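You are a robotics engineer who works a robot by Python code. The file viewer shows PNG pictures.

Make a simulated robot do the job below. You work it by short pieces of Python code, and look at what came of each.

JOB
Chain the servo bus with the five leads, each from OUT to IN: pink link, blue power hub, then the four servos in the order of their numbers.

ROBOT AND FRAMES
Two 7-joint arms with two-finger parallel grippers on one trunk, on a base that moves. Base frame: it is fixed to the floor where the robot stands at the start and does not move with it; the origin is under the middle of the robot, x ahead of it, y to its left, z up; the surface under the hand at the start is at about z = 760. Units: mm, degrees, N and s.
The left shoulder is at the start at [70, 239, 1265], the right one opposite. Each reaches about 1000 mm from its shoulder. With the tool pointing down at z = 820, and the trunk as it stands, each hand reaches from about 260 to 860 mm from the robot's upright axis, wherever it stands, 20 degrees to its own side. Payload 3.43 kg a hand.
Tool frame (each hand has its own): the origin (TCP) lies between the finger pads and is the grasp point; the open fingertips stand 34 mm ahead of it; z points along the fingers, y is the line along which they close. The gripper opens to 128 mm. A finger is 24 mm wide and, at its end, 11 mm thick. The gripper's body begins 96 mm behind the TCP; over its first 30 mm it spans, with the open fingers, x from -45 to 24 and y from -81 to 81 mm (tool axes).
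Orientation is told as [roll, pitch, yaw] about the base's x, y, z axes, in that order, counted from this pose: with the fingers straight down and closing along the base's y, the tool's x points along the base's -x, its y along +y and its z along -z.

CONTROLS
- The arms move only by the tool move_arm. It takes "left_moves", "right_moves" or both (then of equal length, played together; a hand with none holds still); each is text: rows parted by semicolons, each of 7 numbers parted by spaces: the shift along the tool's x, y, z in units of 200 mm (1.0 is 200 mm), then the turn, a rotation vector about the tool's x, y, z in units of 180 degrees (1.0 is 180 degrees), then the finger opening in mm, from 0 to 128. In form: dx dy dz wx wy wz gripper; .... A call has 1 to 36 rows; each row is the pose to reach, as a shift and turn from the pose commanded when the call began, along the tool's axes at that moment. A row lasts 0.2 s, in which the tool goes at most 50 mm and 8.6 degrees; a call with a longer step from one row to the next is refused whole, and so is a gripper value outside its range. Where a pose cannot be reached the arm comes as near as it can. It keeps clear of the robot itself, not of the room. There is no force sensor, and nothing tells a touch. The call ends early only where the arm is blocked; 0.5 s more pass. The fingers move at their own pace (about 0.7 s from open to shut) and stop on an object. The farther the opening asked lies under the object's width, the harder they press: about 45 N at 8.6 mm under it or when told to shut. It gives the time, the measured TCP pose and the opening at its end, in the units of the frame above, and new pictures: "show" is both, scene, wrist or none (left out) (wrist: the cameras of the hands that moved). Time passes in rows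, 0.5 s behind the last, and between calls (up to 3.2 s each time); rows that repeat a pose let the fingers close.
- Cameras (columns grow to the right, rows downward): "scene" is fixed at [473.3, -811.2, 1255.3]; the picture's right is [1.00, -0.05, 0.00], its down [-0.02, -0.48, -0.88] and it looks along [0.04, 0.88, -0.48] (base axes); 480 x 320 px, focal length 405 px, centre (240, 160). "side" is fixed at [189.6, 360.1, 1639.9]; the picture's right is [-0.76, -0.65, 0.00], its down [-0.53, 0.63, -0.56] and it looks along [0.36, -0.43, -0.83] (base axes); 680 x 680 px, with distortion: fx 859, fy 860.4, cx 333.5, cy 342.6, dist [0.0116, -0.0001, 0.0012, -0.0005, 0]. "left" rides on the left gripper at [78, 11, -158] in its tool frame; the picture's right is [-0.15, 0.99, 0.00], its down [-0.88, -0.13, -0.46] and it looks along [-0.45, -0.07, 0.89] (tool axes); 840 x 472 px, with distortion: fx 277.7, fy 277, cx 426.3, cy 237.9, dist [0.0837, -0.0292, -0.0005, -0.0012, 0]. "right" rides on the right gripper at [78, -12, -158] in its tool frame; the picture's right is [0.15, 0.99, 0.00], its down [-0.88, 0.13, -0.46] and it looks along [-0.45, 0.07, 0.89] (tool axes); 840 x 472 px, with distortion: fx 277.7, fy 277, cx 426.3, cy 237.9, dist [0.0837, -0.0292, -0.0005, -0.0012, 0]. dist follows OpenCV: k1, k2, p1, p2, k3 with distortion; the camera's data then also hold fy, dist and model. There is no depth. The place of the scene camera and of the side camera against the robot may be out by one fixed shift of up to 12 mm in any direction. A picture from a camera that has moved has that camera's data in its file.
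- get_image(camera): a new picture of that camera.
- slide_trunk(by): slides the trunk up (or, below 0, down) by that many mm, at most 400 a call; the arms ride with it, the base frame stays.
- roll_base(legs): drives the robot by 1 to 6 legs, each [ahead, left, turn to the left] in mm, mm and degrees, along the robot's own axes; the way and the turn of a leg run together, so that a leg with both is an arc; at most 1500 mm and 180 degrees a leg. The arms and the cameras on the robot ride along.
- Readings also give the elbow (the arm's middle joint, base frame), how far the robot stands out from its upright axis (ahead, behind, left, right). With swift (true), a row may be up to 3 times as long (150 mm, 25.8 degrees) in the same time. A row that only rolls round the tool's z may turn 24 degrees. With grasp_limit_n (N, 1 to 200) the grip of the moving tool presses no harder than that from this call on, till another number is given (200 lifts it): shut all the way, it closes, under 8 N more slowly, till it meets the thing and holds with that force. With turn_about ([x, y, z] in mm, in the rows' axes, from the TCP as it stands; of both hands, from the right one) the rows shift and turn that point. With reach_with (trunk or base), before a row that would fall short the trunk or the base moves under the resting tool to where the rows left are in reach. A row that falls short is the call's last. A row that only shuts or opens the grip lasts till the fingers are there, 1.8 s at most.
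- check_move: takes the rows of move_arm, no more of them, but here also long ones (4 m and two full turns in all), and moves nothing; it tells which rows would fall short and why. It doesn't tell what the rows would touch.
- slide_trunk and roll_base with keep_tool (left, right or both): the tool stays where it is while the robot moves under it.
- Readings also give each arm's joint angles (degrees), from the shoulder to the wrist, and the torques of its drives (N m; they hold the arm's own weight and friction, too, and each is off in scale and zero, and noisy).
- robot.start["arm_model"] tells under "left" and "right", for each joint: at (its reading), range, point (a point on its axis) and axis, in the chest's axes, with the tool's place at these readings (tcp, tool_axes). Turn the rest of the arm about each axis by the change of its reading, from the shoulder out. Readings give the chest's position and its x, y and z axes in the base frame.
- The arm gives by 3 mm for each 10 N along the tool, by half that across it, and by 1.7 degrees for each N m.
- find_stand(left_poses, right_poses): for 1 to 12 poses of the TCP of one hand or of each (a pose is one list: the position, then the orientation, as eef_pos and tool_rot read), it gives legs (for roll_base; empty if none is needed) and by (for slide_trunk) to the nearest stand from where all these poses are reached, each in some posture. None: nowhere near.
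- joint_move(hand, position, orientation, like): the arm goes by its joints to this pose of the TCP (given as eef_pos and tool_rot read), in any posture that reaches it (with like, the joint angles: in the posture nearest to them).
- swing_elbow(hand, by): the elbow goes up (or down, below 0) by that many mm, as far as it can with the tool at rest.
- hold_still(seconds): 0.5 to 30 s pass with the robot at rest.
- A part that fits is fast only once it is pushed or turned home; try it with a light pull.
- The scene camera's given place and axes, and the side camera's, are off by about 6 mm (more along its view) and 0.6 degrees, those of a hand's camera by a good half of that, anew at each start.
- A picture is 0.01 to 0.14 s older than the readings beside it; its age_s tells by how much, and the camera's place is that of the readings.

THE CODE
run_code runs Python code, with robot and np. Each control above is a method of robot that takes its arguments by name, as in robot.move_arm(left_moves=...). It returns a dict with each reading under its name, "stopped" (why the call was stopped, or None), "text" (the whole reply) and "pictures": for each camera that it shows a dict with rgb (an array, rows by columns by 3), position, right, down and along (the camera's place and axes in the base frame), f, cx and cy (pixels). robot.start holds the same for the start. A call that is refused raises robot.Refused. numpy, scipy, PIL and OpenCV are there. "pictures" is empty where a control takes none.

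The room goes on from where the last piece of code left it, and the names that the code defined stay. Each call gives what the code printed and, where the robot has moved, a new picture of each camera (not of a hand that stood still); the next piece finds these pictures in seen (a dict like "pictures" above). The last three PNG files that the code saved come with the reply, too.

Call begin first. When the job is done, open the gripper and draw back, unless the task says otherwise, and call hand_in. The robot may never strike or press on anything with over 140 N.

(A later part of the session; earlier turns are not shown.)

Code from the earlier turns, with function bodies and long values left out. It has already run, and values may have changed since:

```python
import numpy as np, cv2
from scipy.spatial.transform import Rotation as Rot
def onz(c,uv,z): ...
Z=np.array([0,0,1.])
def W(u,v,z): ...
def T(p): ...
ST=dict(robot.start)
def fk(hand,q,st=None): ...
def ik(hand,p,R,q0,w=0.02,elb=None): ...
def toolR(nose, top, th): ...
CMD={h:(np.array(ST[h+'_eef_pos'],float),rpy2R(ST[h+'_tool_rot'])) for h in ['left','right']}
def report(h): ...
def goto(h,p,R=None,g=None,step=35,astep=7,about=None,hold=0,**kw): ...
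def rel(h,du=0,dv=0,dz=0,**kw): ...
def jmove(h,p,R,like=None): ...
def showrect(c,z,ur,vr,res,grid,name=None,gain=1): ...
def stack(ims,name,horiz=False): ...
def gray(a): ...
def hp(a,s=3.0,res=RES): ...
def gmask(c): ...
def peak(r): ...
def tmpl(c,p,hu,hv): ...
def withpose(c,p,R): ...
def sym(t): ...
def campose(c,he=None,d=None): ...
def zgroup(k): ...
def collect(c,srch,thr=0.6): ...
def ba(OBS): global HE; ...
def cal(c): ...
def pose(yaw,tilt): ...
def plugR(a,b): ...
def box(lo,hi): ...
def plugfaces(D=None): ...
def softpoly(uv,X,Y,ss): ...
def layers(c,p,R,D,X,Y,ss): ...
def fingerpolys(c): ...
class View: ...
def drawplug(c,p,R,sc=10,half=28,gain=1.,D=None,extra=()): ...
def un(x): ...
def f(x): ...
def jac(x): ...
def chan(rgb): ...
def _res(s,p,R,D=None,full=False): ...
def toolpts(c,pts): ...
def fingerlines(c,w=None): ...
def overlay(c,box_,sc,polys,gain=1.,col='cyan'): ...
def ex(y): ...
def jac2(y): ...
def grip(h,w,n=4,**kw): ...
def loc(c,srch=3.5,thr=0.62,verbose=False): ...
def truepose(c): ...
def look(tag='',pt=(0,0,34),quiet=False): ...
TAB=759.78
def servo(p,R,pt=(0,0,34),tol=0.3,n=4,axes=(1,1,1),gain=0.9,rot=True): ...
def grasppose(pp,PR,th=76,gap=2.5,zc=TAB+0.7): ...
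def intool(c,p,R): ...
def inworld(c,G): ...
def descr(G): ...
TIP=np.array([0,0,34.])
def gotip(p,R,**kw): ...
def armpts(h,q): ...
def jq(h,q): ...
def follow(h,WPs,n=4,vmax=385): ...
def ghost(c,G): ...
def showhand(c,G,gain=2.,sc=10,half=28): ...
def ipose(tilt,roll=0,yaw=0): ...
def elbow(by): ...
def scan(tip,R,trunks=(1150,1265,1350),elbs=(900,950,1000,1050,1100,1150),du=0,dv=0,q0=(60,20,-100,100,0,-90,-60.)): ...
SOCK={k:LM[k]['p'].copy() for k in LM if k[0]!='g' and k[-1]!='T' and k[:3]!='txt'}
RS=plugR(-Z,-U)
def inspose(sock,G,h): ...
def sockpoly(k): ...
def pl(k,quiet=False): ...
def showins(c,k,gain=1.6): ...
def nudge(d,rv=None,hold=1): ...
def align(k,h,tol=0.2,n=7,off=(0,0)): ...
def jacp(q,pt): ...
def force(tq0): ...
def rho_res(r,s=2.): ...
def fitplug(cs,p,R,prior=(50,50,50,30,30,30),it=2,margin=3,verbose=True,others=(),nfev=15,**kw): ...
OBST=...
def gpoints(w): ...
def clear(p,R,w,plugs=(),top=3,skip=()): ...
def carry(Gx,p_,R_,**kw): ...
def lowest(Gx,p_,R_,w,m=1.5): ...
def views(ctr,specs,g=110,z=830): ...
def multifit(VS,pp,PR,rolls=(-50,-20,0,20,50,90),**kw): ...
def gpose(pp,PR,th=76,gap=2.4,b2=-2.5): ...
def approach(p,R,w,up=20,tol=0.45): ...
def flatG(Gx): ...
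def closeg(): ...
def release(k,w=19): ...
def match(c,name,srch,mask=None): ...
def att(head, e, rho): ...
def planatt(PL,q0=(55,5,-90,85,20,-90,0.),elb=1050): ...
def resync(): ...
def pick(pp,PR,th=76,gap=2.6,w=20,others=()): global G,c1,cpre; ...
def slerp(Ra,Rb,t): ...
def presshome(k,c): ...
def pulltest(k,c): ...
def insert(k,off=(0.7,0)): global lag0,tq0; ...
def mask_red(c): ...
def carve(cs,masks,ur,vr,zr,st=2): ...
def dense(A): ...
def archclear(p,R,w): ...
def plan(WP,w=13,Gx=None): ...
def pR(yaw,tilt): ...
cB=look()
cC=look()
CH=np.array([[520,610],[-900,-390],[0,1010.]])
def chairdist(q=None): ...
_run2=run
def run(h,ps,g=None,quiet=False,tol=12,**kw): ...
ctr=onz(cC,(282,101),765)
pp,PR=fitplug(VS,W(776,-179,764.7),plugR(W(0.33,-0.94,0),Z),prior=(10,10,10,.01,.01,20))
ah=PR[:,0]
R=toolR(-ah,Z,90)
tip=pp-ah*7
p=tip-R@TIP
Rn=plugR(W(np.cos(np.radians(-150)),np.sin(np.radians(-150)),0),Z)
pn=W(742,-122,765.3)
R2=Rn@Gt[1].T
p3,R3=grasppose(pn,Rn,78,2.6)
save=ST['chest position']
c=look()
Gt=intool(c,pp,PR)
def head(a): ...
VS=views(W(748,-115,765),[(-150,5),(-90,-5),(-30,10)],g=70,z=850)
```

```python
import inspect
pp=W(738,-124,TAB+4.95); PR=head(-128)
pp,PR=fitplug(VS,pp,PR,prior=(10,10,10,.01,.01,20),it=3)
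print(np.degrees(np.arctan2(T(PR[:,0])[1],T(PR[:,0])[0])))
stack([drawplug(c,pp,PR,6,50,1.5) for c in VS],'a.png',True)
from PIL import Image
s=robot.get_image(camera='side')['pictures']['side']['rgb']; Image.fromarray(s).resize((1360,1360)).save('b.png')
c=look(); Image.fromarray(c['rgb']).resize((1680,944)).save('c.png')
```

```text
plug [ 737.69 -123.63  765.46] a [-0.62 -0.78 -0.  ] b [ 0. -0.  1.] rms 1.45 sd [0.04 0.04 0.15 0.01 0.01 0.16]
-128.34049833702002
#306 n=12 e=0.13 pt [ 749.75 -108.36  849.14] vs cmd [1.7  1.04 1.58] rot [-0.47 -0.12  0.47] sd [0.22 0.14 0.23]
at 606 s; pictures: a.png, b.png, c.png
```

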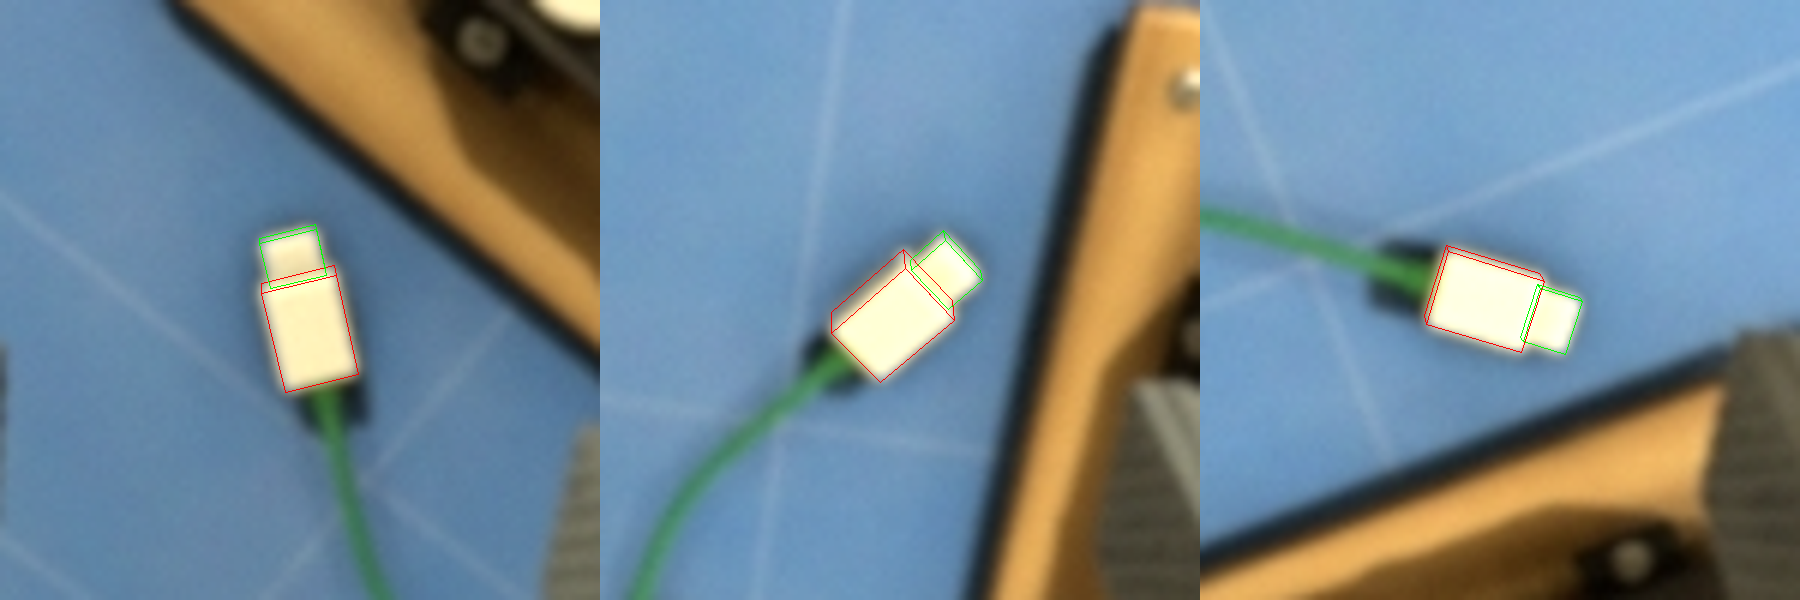

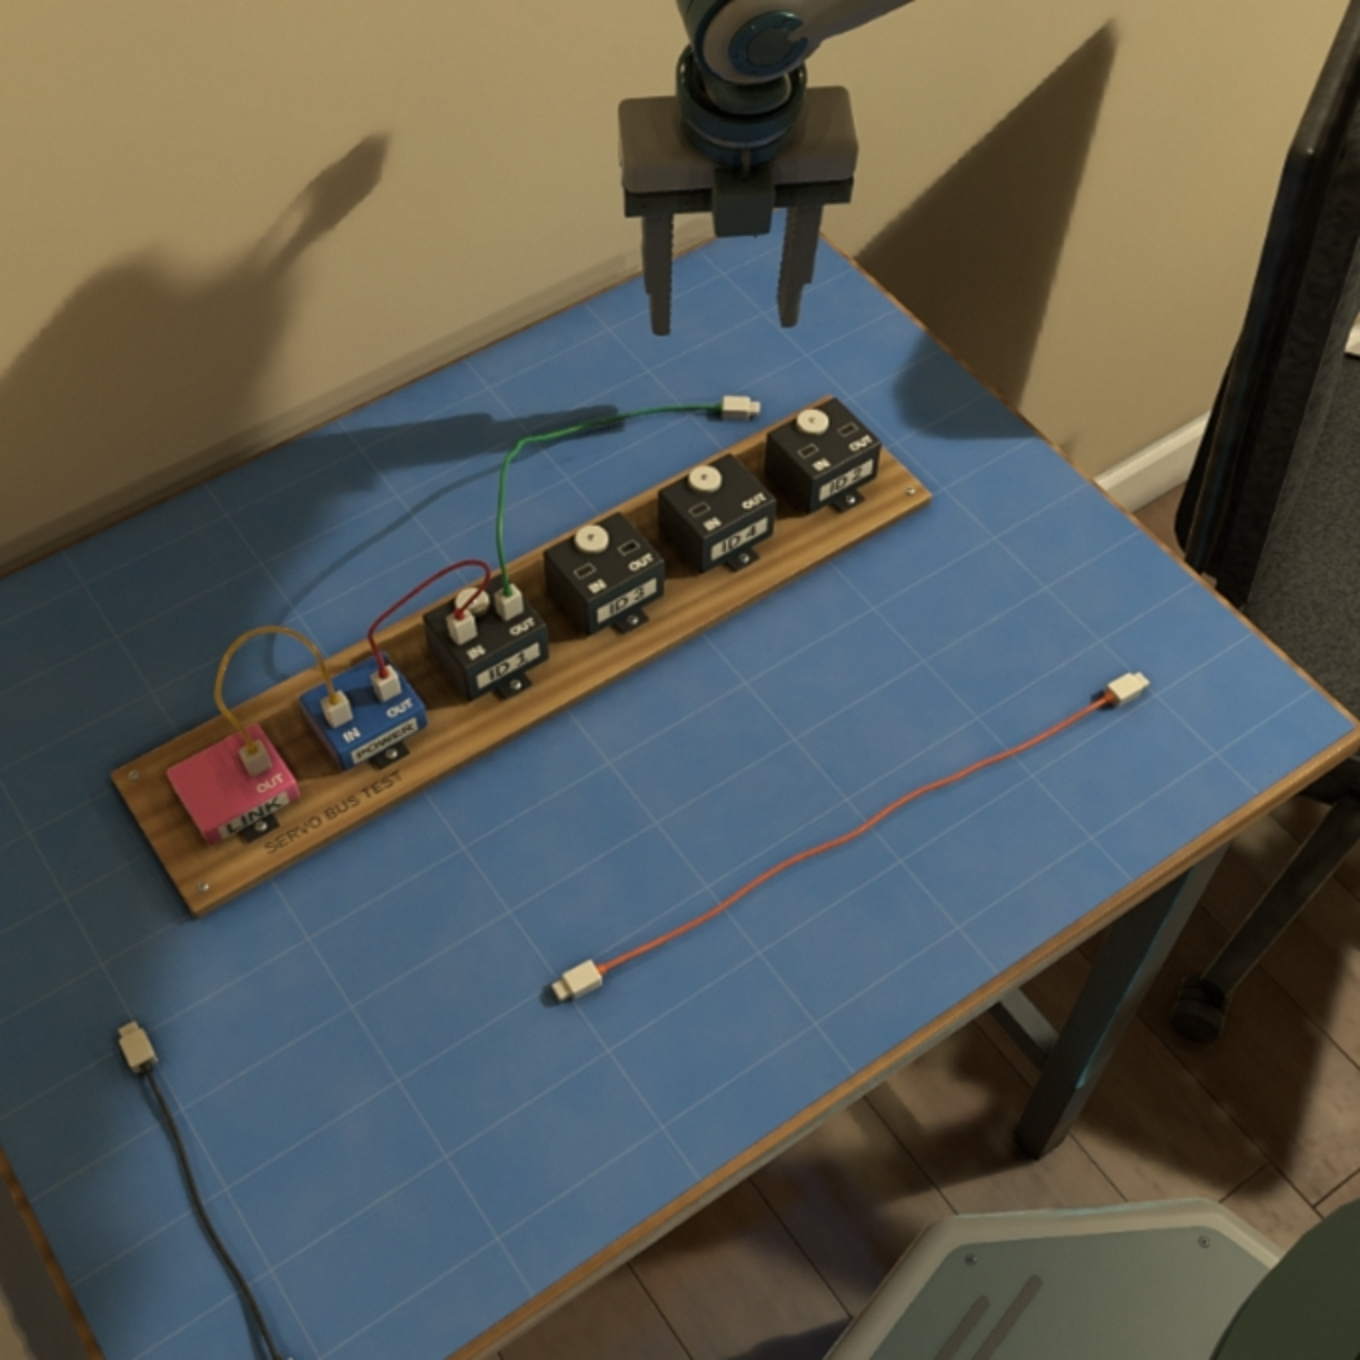

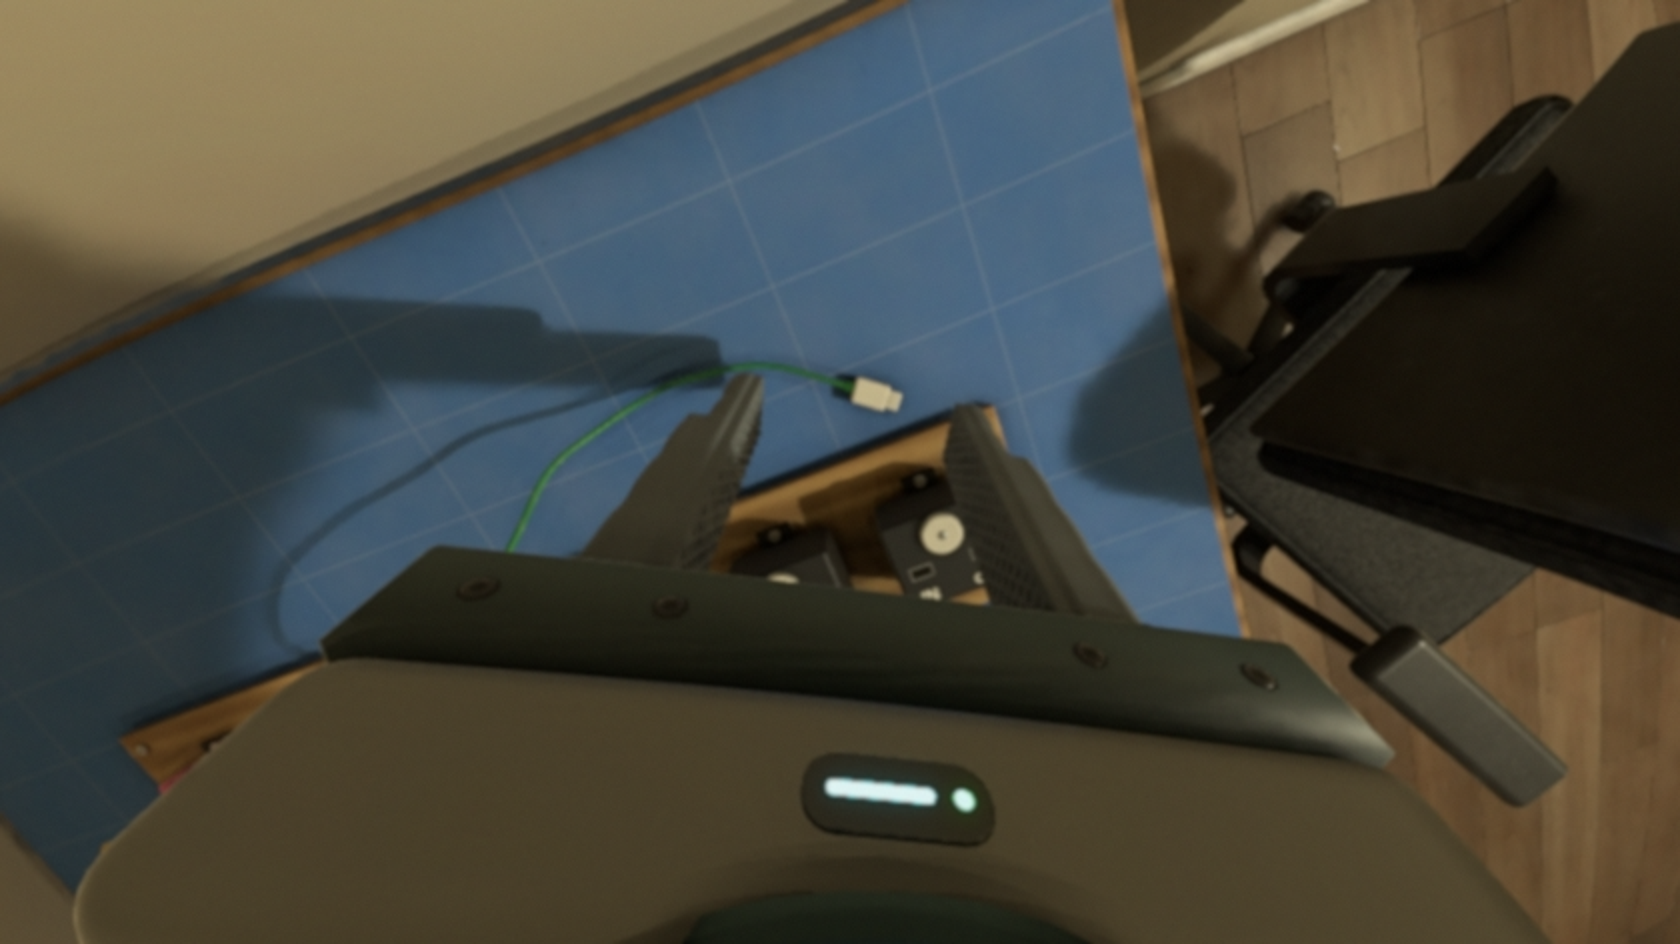

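```python
def hd(PR): a=T(PR[:,0]); return np.degrees(np.arctan2(a[1],a[0]))
a=PR[:,0]; R=toolR(-a,Z,90); tip=pp-7*a; tip[2]=TAB+1.8
print(np.round(Rot.from_matrix(R@pose(0,0).T).as_rotvec(degrees=True),1))
print(clear(tip-R@TIP,R,22,[(pp,PR)],4))
p2=W(738,-92,pp[2]); PR2=head(-192); a2=PR2[:,0]; R2=toolR(-a2,Z,90); tip2=p2-7*a2; tip2[2]=TAB+1.8
print(clear(tip2-R2@TIP,R2,22,[(p2,PR2)],4))
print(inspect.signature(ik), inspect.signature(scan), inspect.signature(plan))
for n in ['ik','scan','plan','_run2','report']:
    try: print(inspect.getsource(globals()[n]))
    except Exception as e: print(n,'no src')
report('right')
```

```text
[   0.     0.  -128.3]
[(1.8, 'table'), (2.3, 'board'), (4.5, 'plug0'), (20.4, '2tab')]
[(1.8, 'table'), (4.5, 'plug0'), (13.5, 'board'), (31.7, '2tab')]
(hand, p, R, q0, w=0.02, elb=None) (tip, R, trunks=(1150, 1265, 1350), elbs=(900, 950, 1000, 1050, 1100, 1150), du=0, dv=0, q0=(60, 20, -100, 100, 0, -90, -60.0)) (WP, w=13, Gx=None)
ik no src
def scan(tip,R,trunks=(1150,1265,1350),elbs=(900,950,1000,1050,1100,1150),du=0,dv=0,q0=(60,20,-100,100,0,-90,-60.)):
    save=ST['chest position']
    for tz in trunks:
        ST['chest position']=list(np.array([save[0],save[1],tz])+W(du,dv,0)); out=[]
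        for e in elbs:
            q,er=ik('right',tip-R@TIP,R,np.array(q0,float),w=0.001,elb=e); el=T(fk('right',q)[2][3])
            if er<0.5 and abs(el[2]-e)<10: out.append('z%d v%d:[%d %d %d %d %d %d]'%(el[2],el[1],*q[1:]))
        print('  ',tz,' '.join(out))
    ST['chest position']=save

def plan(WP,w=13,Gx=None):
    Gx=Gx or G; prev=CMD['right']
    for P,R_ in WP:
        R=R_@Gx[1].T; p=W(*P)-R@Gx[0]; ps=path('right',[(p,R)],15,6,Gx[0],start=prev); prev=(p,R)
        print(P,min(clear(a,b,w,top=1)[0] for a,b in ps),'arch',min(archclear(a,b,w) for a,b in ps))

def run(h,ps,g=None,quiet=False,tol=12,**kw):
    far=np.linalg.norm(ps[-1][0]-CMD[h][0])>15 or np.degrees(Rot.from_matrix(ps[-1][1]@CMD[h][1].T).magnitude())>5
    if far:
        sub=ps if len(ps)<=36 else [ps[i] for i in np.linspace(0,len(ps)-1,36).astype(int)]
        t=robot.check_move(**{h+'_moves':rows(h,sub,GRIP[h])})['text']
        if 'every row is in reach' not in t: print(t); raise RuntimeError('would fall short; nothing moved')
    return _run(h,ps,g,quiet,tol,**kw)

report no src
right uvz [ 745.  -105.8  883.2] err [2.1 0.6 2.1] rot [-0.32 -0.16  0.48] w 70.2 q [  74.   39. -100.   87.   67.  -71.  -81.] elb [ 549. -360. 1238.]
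at 606 s; pictures: none, as the robot has not moved
```

```python
resync()
gotip(tip+Z*75,pose(-80,0),g=30,step=20,astep=6,quiet=True)
gotip(tip+Z*60,R,g=22,step=20,astep=6,hold=1)
c=approach(tip-R@TIP,R,22,tol=0.7)
drawplug(c,pp,PR,10,30,1.5,extra=fingerlines(c)).save('a.png')
```

```text
right uvz [ 740.9 -119.6  853.9] err [-1.1 -1.5 -1.7] rot [ 0.48  0.13 -0.14] w 22.2 q [ 66.  40. -88.  79.  74. -73.   4.] elb [ 533. -366. 1196.]
right uvz [ 741.4 -119.9  815. ] err [-0.7 -1.8 -0.6] rot [ 0.41  0.19 -0.04] w 22.2 q [ 63.  38. -89.  74.  74. -69.   2.] elb [ 530. -355. 1178.]
  servo #308 n=17 err [0.6  0.73 0.43] rot [-0.54 -0.11  0.06]
  servo #309 n=17 err [0.87 0.04 0.78] rot [-0.16 -0.05  0.05]
  servo #310 n=17 err [-0.07  0.57  0.15] rot [-0.08 -0.04  0.08]
  servo #311 n=17 err [-0.46 -1.09 -2.09] rot [-0.08 -0.1   0.05]
  servo #312 n=17 err [-0.47 -0.58 -0.84] rot [-0.08 -0.06  0.05]
  servo #313 n=17 err [-0.61  0.68  0.38] rot [-0.07 -0.06  0.05]
at 616 s; pictures: scene, right, side, a.png
```

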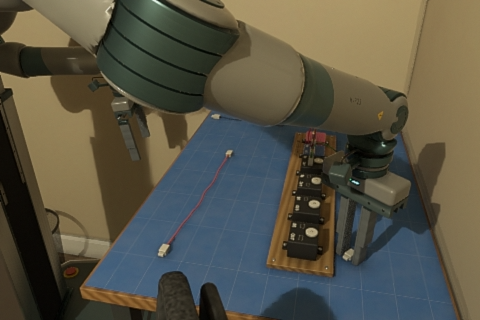

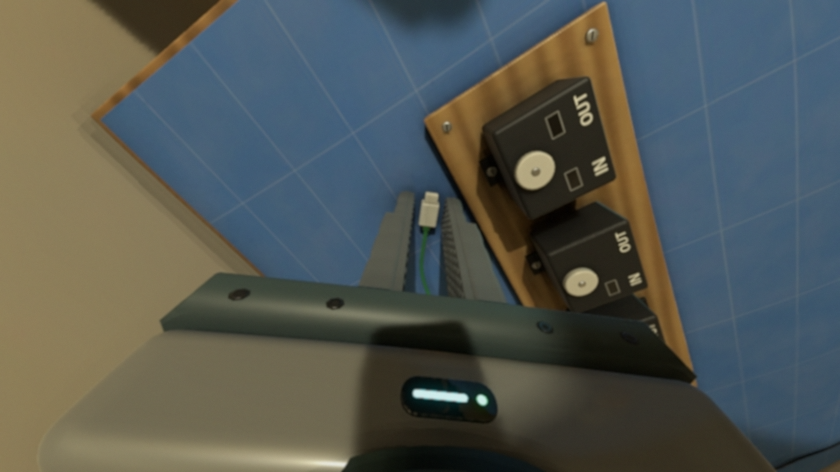

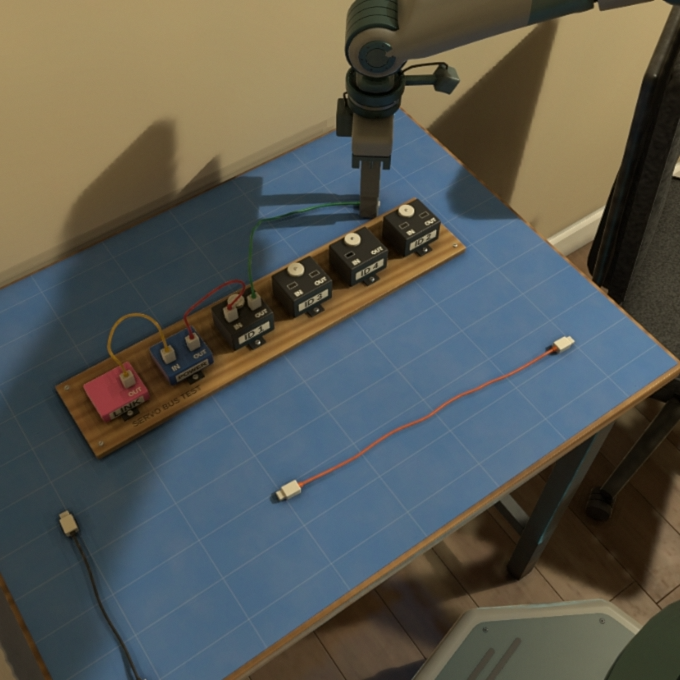

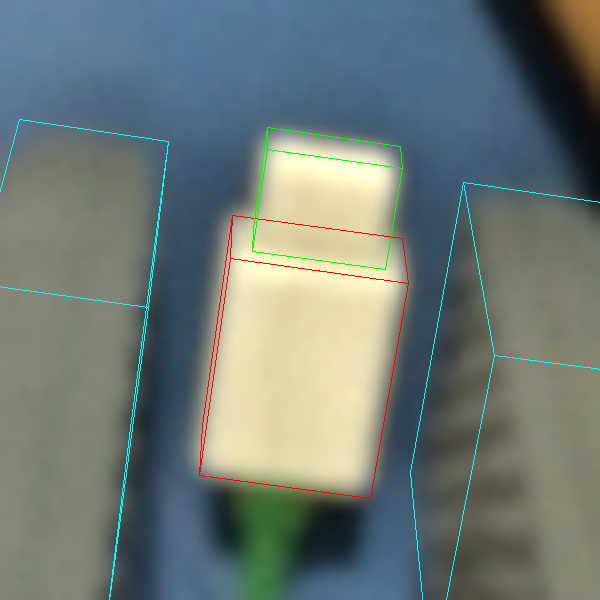

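```python
run('right',[CMD['right']]*8,[16,12,6,0,0,0,0,0],grasp_limit_n=15)
p_now,R_now=CMD['right']; tipc=p_now+R_now@TIP; corr=tipc-tip; Rc=R_now@R.T
print(T(corr))
gotip(tipc+W(5,3,3),R_now,step=5,quiet=True)
gotip(tip2+corr+W(2,0,3),Rc@R2,step=6,astep=5,hold=2)
c=look(); Image.fromarray(c['rgb']).save('a.png')
```

```text
right uvz [ 740.7 -119.5  795.9] err [-1.6 -1.  -1. ] rot [ 0.36 -0.12 -0.11] w 12.2 q [ 62.  36. -90.  72.  72. -68.   2.] elb [ 529. -347. 1171.]
[ 0.38 -0.63  1.3 ]
right uvz [745.3 -94.  799.4] err [-1.9 -0.2 -0.5] rot [ 0.25  0.17 -0.15] w 12.2 q [ 59.  33. -82.  70.  68. -72.  65.] elb [ 526. -327. 1148.]
#314 n=12 e=0.16 pt [745.99 -93.88 764.76] vs cmd [-1.24  0.2  -1.12] rot [ 0.24  0.09 -0.15] sd [0.03 0.04 0.11]
at 622 s; pictures: scene, right, side, a.png
```

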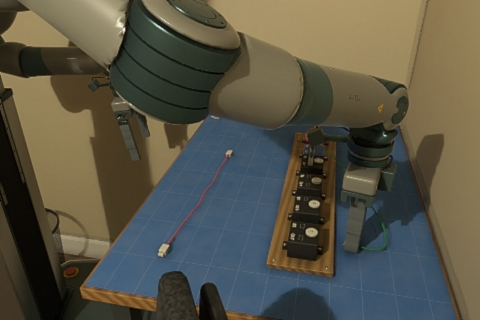

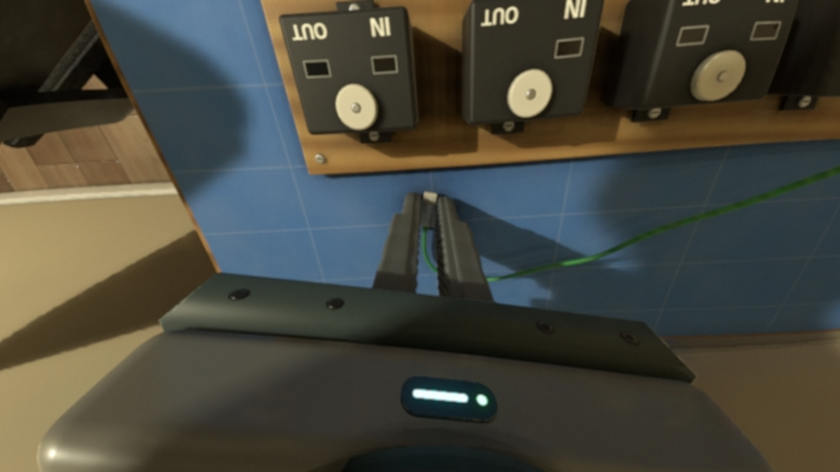

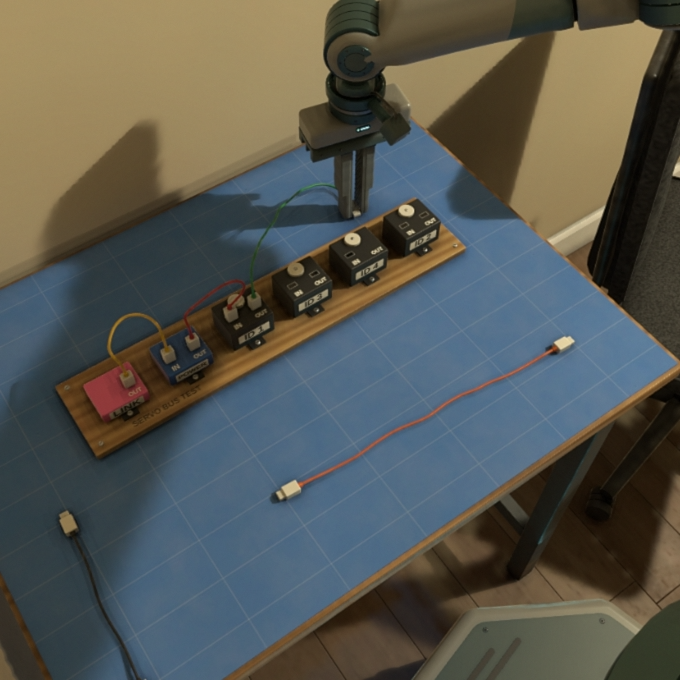

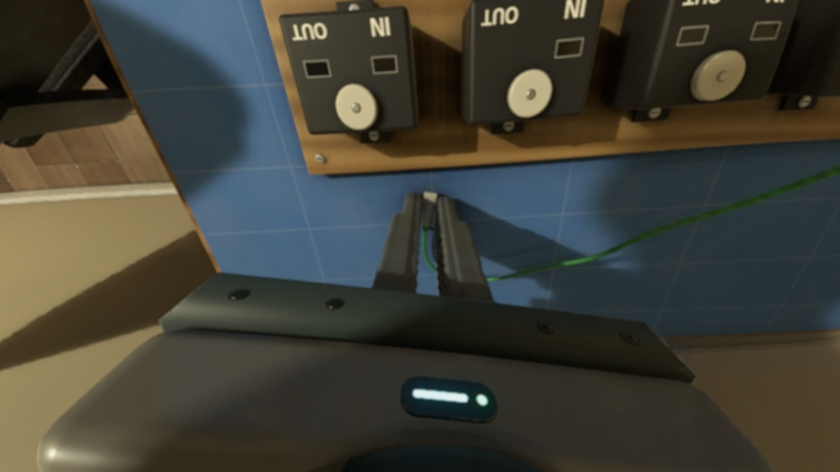

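```python
def tpose(p_,h_):
    a_=head(h_)[:,0]; R_=toolR(-a_,Z,90); t_=np.array(p_,float)-7*a_; t_[2]=TAB+1.8; return t_,R_
t_,R_=tpose(W(740,-92,0),-220); gotip(t_+corr+Z*3,Rc@R_,step=6,astep=5,hold=1,quiet=True)
t_,R_=tpose(W(737,-96,0),-172); gotip(t_+corr+Z*3,Rc@R_,step=6,astep=5,hold=1,quiet=True)
gotip(t_+corr,Rc@R_,step=3,hold=2)
c=look()
run('right',[CMD['right']]*7,[10,14,17,20,23,26,26],quiet=True)
c=look(); i1=Image.fromarray(c['rgb']).crop((330,130,530,300)).resize((800,680))
gotip(t_+corr+Z*55,Rc@R_,g=26,step=10,hold=1,grasp_limit_n=200)
c=look(); i2=Image.fromarray(c['rgb']).crop((330,130,530,300)).resize((800,680))
stack([i1,i2],'a.png',True)
```

```text
right uvz [744.9 -96.2 795.7] err [ 0.6 -0.8 -1.2] rot [ 0.44  0.1  -0.25] w 12.2 q [ 60.  34. -84.  70.  70. -71.  45.] elb [ 529. -329. 1154.]
#315 n=15 e=0.21 pt [743.47 -94.88 761.67] vs cmd [-0.84  0.77 -1.21] rot [ 0.5   0.08 -0.25] sd [0.03 0.04 0.08]
#316 n=14 e=0.22 pt [743.16 -95.24 761.93] vs cmd [-1.15  0.41 -0.95] rot [ 0.1   0.2  -0.26] sd [0.03 0.04 0.09]
right uvz [743.6 -97.4 851.6] err [-0.6 -2.1 -0.3] rot [ 0.02  0.24 -0.25] w 26.2 q [ 64.  37. -85.  77.  72. -76.  48.] elb [ 535. -347. 1181.]
#317 n=22 e=0.15 pt [743.21 -96.37 816.87] vs cmd [-1.1  -0.71 -1.  ] rot [ 0.09  0.11 -0.23] sd [0.05 0.05 0.09]
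at 630 s; pictures: scene, right, side, a.png
```

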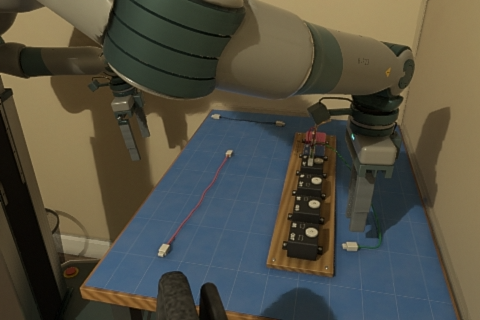

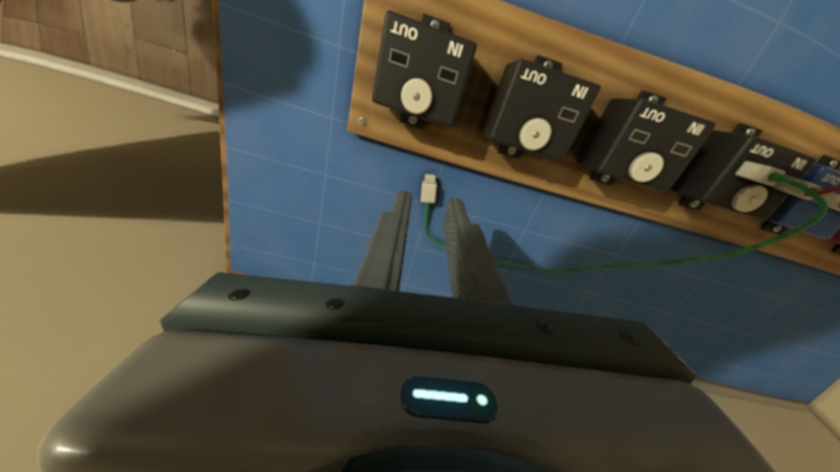

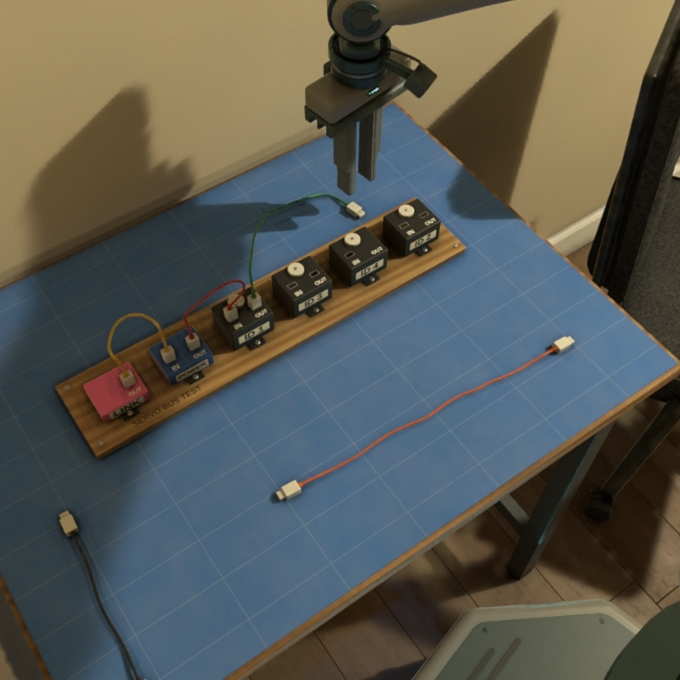

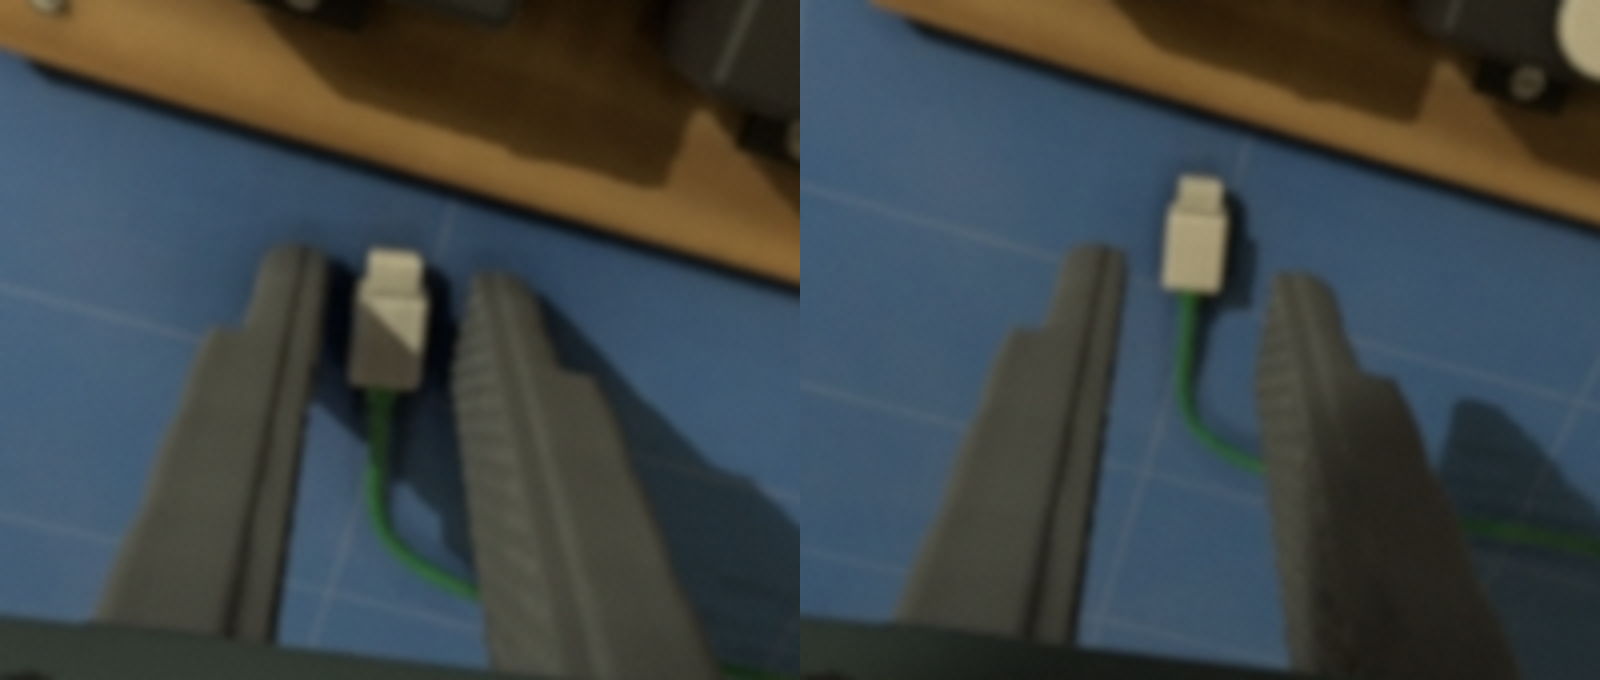

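```python
c0=c
VS=[c0]+views(W(744,-96,765),[(-140,0),(-85,5),(-25,8)],g=70,z=845)
pp=W(736,-96,TAB+4.95); PR=head(-169)
pp,PR=fitplug(VS[1:],pp,PR,prior=(10,10,10,.01,.01,20),it=3); print(hd(PR))
fitplug(VS[1:],pp,PR)
stack([drawplug(c,pp,PR,8,28,1.5) for c in VS],'a.png',True)
for th in (76,79,82):
    p,R=grasppose(pp,PR,th,2.6); 
    box=np.array([[x,y,z] for x in (60,100) for y in (-40,15) for z in (-185,-140)])
    print(th,clear(p,R,20,[(pp,PR)],4),'cam u max',T(box@R.T+p)[:,0].max().round(), 'at 20 back',T(box@R.T+p-20*R[:,2])[:,0].max().round())
```

```text
right uvz [740.4 -90.5 876. ] err [-0.7 -1.  -0.7] rot [ 0.49  0.1  -0.23] w 70.1 q [  74.   38. -100.   86.   70.  -70.  -86.] elb [ 553. -352. 1235.]
plug [737.47 -97.11 766.07] a [-0.98 -0.18  0.  ] b [0. 0. 1.] rms 1.25 sd [0.04 0.04 0.19 0.01 0.01 0.16]
-169.39352101911217
plug [737.4  -97.18 766.42] a [-0.98 -0.19  0.05] b [0.05 0.02 1.  ] rms 1.22 sd [0.04 0.04 0.2  0.5  0.53 0.17]
76 [(0.7, 'table'), (2.2, 'wallB'), (3.5, 'plug0'), (21.2, 'board')] cam u max 902.0 at 20 back 906.0
79 [(0.7, 'table'), (3.5, 'plug0'), (12.0, 'wallB'), (21.2, 'board')] cam u max 892.0 at 20 back 896.0
82 [(0.7, 'table'), (3.5, 'plug0'), (21.2, 'board'), (22.2, 'wallB')] cam u max 882.0 at 20 back 884.0
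at 638 s; pictures: scene, right, side, a.png
```

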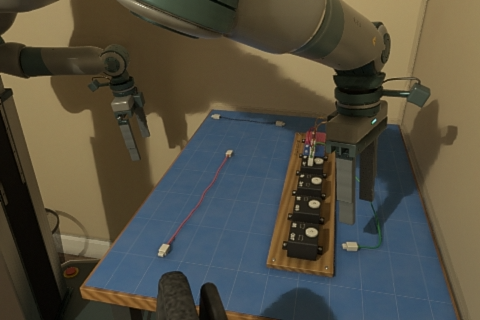

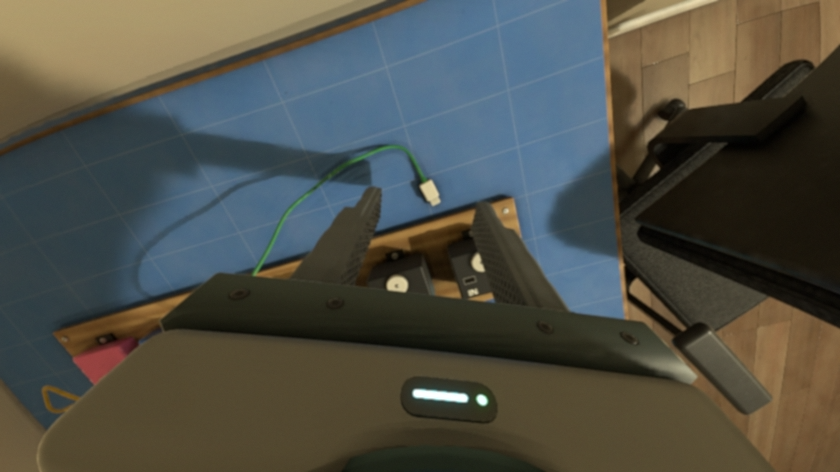

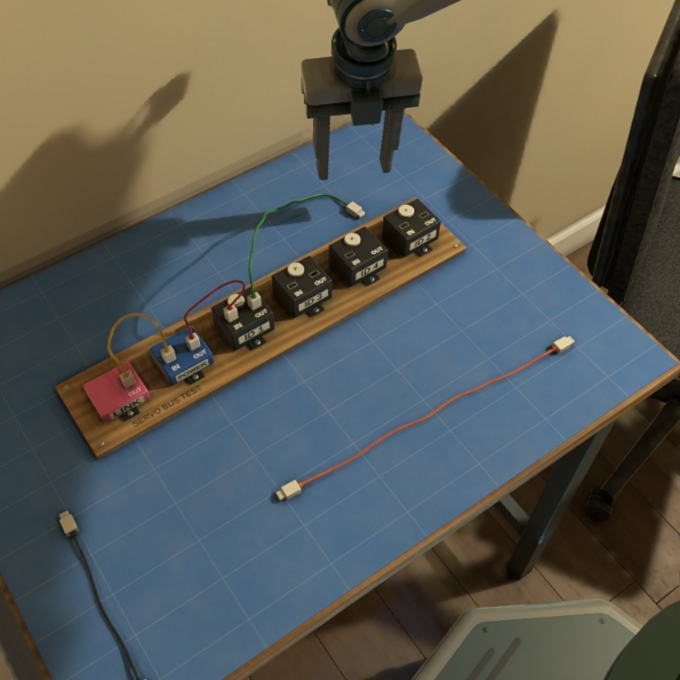

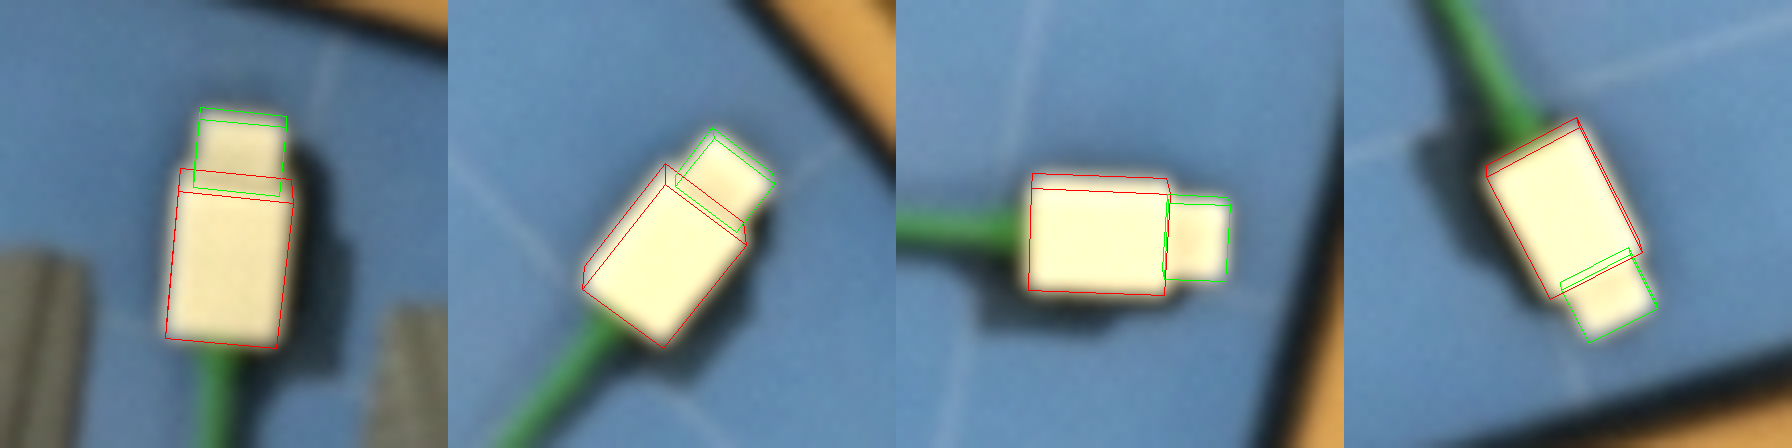

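```python
pp[2]=TAB+4.95
for th in (78,80,82):
    p,R=grasppose(pp,PR,th,2.6); Gx=(R.T@(pp-p),R.T@PR)
    Ri=RS@Gx[1].T; pi=W(*SOCK['2in'])-Ri@Gx[0]
    print(th,clear(pi,Ri,13,top=5))
    scan(pi+Ri@TIP,Ri,trunks=(1265,1337,1400),elbs=(1050,1100,1150,1200,1250))
```

```text
78 [(2.6, '2'), (6.4, '2horn'), (23.2, '4'), (33.7, '2tab'), (38.5, 'board')]
   1265 z1050 v-384:[40 -118 116 -32 -103 -58] z1099 v-317:[31 -139 116 -20 -111 -42]
   1337 z1050 v-398:[39 -99 104 -43 -91 -62] z1099 v-344:[33 -126 104 -30 -102 -47] z1140 v-265:[23 -146 104 -14 -109 -30]
   1400 z1050 v-390:[35 -76 91 -55 -75 -65] z1100 v-360:[34 -108 91 -41 -91 -51] z1149 v-277:[23 -139 91 -20 -103 -32]
80 [(2.6, '2'), (5.8, '2horn'), (23.2, '4'), (33.7, '2tab'), (38.5, 'board')]
   1265 z1049 v-376:[38 -120 114 -33 -105 -56] z1099 v-303:[28 -142 114 -19 -113 -39]
   1337 z1050 v-392:[38 -102 102 -44 -92 -60] z1099 v-332:[32 -129 102 -30 -104 -45]
   1400 z1050 v-386:[34 -78 89 -57 -76 -63] z1100 v-351:[32 -111 89 -41 -93 -49] z1149 v-258:[21 -144 89 -18 -105 -28]
82 [(2.6, '2'), (5.2, '2horn'), (23.2, '4'), (32.6, 'table'), (33.7, '2tab')]
   1265 z1049 v-368:[37 -123 113 -34 -107 -55] z1094 v-299:[28 -142 113 -20 -114 -38]
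   1337 z1050 v-385:[38 -104 100 -45 -94 -58] z1099 v-320:[30 -132 100 -29 -106 -42]
   1400 z1050 v-381:[34 -80 88 -59 -78 -61] z1100 v-341:[31 -115 88 -41 -95 -47] z1147 v-243:[18 -146 88 -16 -107 -25]
at 638 s; pictures: none, as the robot has not moved
```

```python
resync()
p,R=grasppose(pp,PR,80,2.6)
goto('right',p+W(-6,0,70),R,g=24,step=15,astep=5,hold=1)
pick(pp,PR,th=80,gap=2.6,w=20)
```

```text
right uvz [751.9 -93.2 866.8] err [0.5 0.2 0.8] rot [ 0.21 -0.06  0.17] w 24.3 q [  73.   32.  -98.   65.   90.  -76. -142.] elb [ 561. -304. 1226.]
[(0.7, 'table'), (3.5, 'plug0'), (15.3, 'wallB'), (21.2, 'board')]
right uvz [759.5 -94.  816.3] err [-1.4 -1.2  0.6] rot [0.19 0.04 0.17] w 20.2 q [  69.   27.  -97.   55.   89.  -74. -148.] elb [ 556. -278. 1193.]
  servo #322 n=7 err [-0.69  0.1   0.23] rot [ 0.06 -0.04 -0.21]
  servo #323 n=7 err [-0.53 -0.16  0.32] rot [ 0.06  0.04 -0.22]
  servo #324 n=7 err [ 0.35 -0.96 -3.02] rot [ 0.01 -0.   -0.2 ]
  servo #325 n=6 err [ 0.22 -0.64 -0.78] rot [ 0.01 -0.02 -0.17]
  servo #326 n=6 err [-0.1   0.56 -0.44] rot [-0.    0.07 -0.19]
  servo #327 n=7 err [-0.98 -0.17 -0.25] rot [ 0.03  0.03 -0.2 ]
  servo #328 n=6 err [-0.13  0.33 -0.01] rot [ 0.01  0.06 -0.2 ]
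in hand: pos [-14.64  -0.4   34.38] th 80.06 a_y -0.20 b_y 0.02 C2(a,w,b) [-2.67  0.39 -0.08] C1 [-26.3    0.31  -4.23]
right uvz [755.7 -95.1 796.2] err [-1.3 -1.   0.7] rot [0.06 0.21 0.09] w 11.8 q [  67.   26.  -96.   52.   89.  -73. -149.] elb [ 556. -272. 1179.]
#329 n=7 e=0.17 pt [751.63 -94.74 762.3 ] vs cmd [0.4  0.41 0.26] rot [-0.09  0.22  0.19] sd [0.06 0.08 0.08]
in hand: pos [-14.55  -0.    34.16] th 79.77 a_y -0.00 b_y 0.00 C2(a,w,b) [-2.54  0.   -0.3 ] C1 [-26.16   0.    -4.56]
Traceback (most recent call last):
  File "code91", line 5, in <module>
    pick(pp,PR,th=80,gap=2.6,w=20)
    ~~~~^^^^^^^^^^^^^^^^^^^^^^^^^^
  File "code68", line 11, in pick
    stack([drawplug(cpre,pp,PR,10,28,1.5,extra=fingerlines(cpre)),showhand(c1,G,1.6)],'a.png',True)
           ~~~~~~~~^^^^^^^^^^^^^^^^^^^^^^^^^^^^^^^^^^^^^^^^^^^^^^
TypeError: 'numpy.ndarray' object is not callable
at 648 s; pictures: scene, right, side
```

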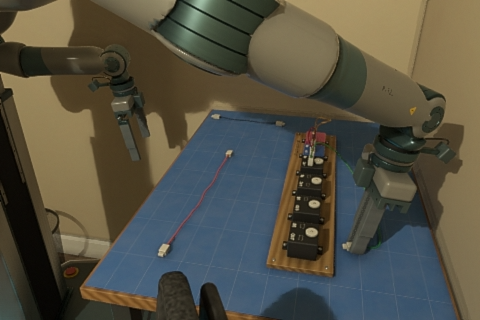

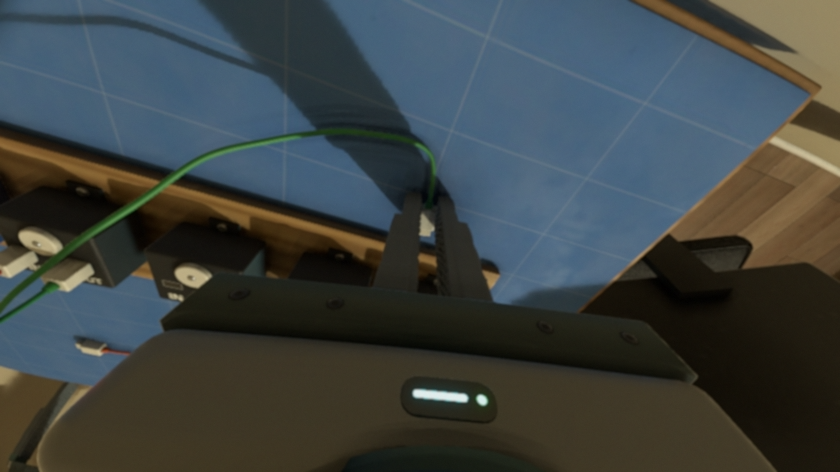

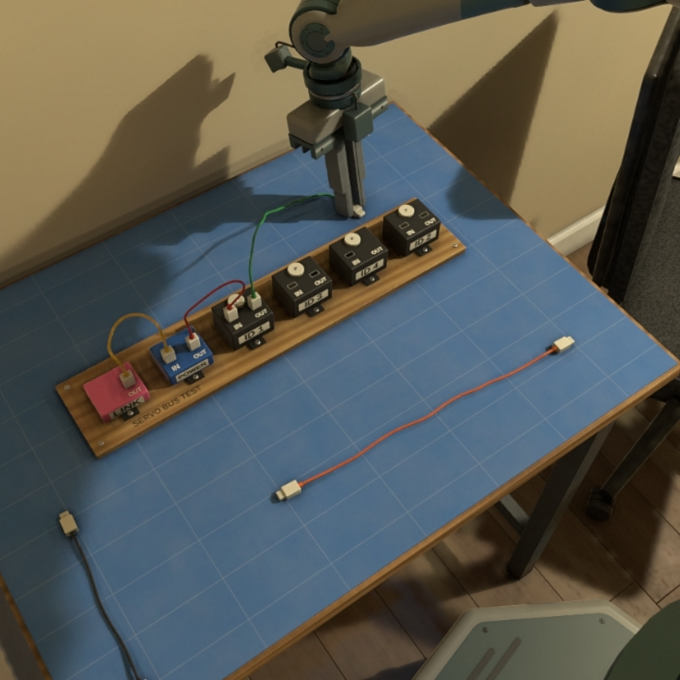

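```python
import dis,types,gc
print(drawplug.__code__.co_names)
for n,f in list(globals().items()):
    if isinstance(f,types.FunctionType):
        names=set(f.__code__.co_names)
        for k in f.__code__.co_consts:
            if isinstance(k,types.CodeType): names|=set(k.co_names)
        if 'box' in names: print('uses box:',n)
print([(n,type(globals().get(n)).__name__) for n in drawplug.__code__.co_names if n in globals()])
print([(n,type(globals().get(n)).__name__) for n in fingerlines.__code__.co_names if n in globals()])
import io
s=io.StringIO(); dis.dis(drawplug,file=s); print(s.getvalue()[:6000])
```

```text
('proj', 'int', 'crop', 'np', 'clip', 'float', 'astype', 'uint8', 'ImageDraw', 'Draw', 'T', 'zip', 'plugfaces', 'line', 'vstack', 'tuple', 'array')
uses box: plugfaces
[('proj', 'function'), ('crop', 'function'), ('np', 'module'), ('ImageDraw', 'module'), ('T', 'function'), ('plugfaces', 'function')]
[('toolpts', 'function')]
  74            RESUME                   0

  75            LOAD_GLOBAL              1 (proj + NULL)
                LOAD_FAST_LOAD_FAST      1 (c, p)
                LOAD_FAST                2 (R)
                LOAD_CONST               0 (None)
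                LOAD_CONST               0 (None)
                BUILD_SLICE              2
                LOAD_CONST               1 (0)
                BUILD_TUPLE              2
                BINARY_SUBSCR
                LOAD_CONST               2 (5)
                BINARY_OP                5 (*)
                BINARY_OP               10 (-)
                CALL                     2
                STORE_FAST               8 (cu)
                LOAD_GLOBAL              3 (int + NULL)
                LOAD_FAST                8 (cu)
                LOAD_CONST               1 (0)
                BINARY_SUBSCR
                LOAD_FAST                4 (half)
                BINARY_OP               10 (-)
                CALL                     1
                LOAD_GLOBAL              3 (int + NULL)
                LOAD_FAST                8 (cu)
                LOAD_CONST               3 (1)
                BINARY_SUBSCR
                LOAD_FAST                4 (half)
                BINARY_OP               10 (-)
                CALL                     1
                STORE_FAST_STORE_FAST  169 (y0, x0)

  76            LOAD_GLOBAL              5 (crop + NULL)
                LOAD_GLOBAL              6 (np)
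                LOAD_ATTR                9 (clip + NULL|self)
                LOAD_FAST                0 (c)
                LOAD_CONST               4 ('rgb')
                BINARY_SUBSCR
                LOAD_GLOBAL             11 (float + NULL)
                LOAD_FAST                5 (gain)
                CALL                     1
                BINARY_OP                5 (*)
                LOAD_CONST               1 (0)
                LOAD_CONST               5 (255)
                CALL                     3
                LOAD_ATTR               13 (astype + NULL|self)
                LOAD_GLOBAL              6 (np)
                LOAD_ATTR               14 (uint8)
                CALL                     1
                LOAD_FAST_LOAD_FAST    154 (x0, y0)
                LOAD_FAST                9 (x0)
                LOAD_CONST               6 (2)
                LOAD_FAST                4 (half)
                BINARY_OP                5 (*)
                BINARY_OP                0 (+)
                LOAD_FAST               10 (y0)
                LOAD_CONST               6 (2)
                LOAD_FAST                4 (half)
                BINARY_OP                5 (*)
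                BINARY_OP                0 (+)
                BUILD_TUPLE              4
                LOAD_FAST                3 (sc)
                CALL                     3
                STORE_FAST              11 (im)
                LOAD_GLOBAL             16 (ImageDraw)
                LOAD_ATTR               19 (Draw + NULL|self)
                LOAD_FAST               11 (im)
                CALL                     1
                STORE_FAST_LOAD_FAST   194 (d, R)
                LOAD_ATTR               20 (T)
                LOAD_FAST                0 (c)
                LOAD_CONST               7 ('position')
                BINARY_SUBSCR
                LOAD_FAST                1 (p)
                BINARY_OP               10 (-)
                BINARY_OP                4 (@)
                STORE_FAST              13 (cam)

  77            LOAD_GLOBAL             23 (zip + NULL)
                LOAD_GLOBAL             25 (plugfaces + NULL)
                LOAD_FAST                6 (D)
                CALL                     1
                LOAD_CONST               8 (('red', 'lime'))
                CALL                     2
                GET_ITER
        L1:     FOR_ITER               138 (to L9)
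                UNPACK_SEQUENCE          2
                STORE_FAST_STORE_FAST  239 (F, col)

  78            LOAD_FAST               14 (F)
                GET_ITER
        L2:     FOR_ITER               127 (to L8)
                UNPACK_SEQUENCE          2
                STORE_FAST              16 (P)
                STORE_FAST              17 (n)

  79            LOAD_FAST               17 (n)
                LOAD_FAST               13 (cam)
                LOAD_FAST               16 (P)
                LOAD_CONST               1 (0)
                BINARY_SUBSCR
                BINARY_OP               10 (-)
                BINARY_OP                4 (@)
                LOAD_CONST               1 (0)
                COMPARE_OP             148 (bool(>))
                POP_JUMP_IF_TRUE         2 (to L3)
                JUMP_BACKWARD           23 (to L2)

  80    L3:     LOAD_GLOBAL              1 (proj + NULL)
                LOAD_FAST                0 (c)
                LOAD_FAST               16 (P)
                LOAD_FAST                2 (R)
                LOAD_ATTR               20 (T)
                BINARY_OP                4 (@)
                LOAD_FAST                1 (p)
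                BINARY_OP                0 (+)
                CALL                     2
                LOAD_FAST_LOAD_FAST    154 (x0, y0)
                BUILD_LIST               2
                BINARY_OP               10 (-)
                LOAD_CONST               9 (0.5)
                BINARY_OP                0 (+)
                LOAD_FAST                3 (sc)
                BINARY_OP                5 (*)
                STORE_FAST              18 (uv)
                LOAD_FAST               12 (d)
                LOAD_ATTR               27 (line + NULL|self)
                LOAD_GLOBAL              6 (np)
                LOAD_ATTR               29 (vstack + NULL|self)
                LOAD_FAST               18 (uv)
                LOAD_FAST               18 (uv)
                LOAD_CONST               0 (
at 648 s; pictures: none, as the robot has not moved
```

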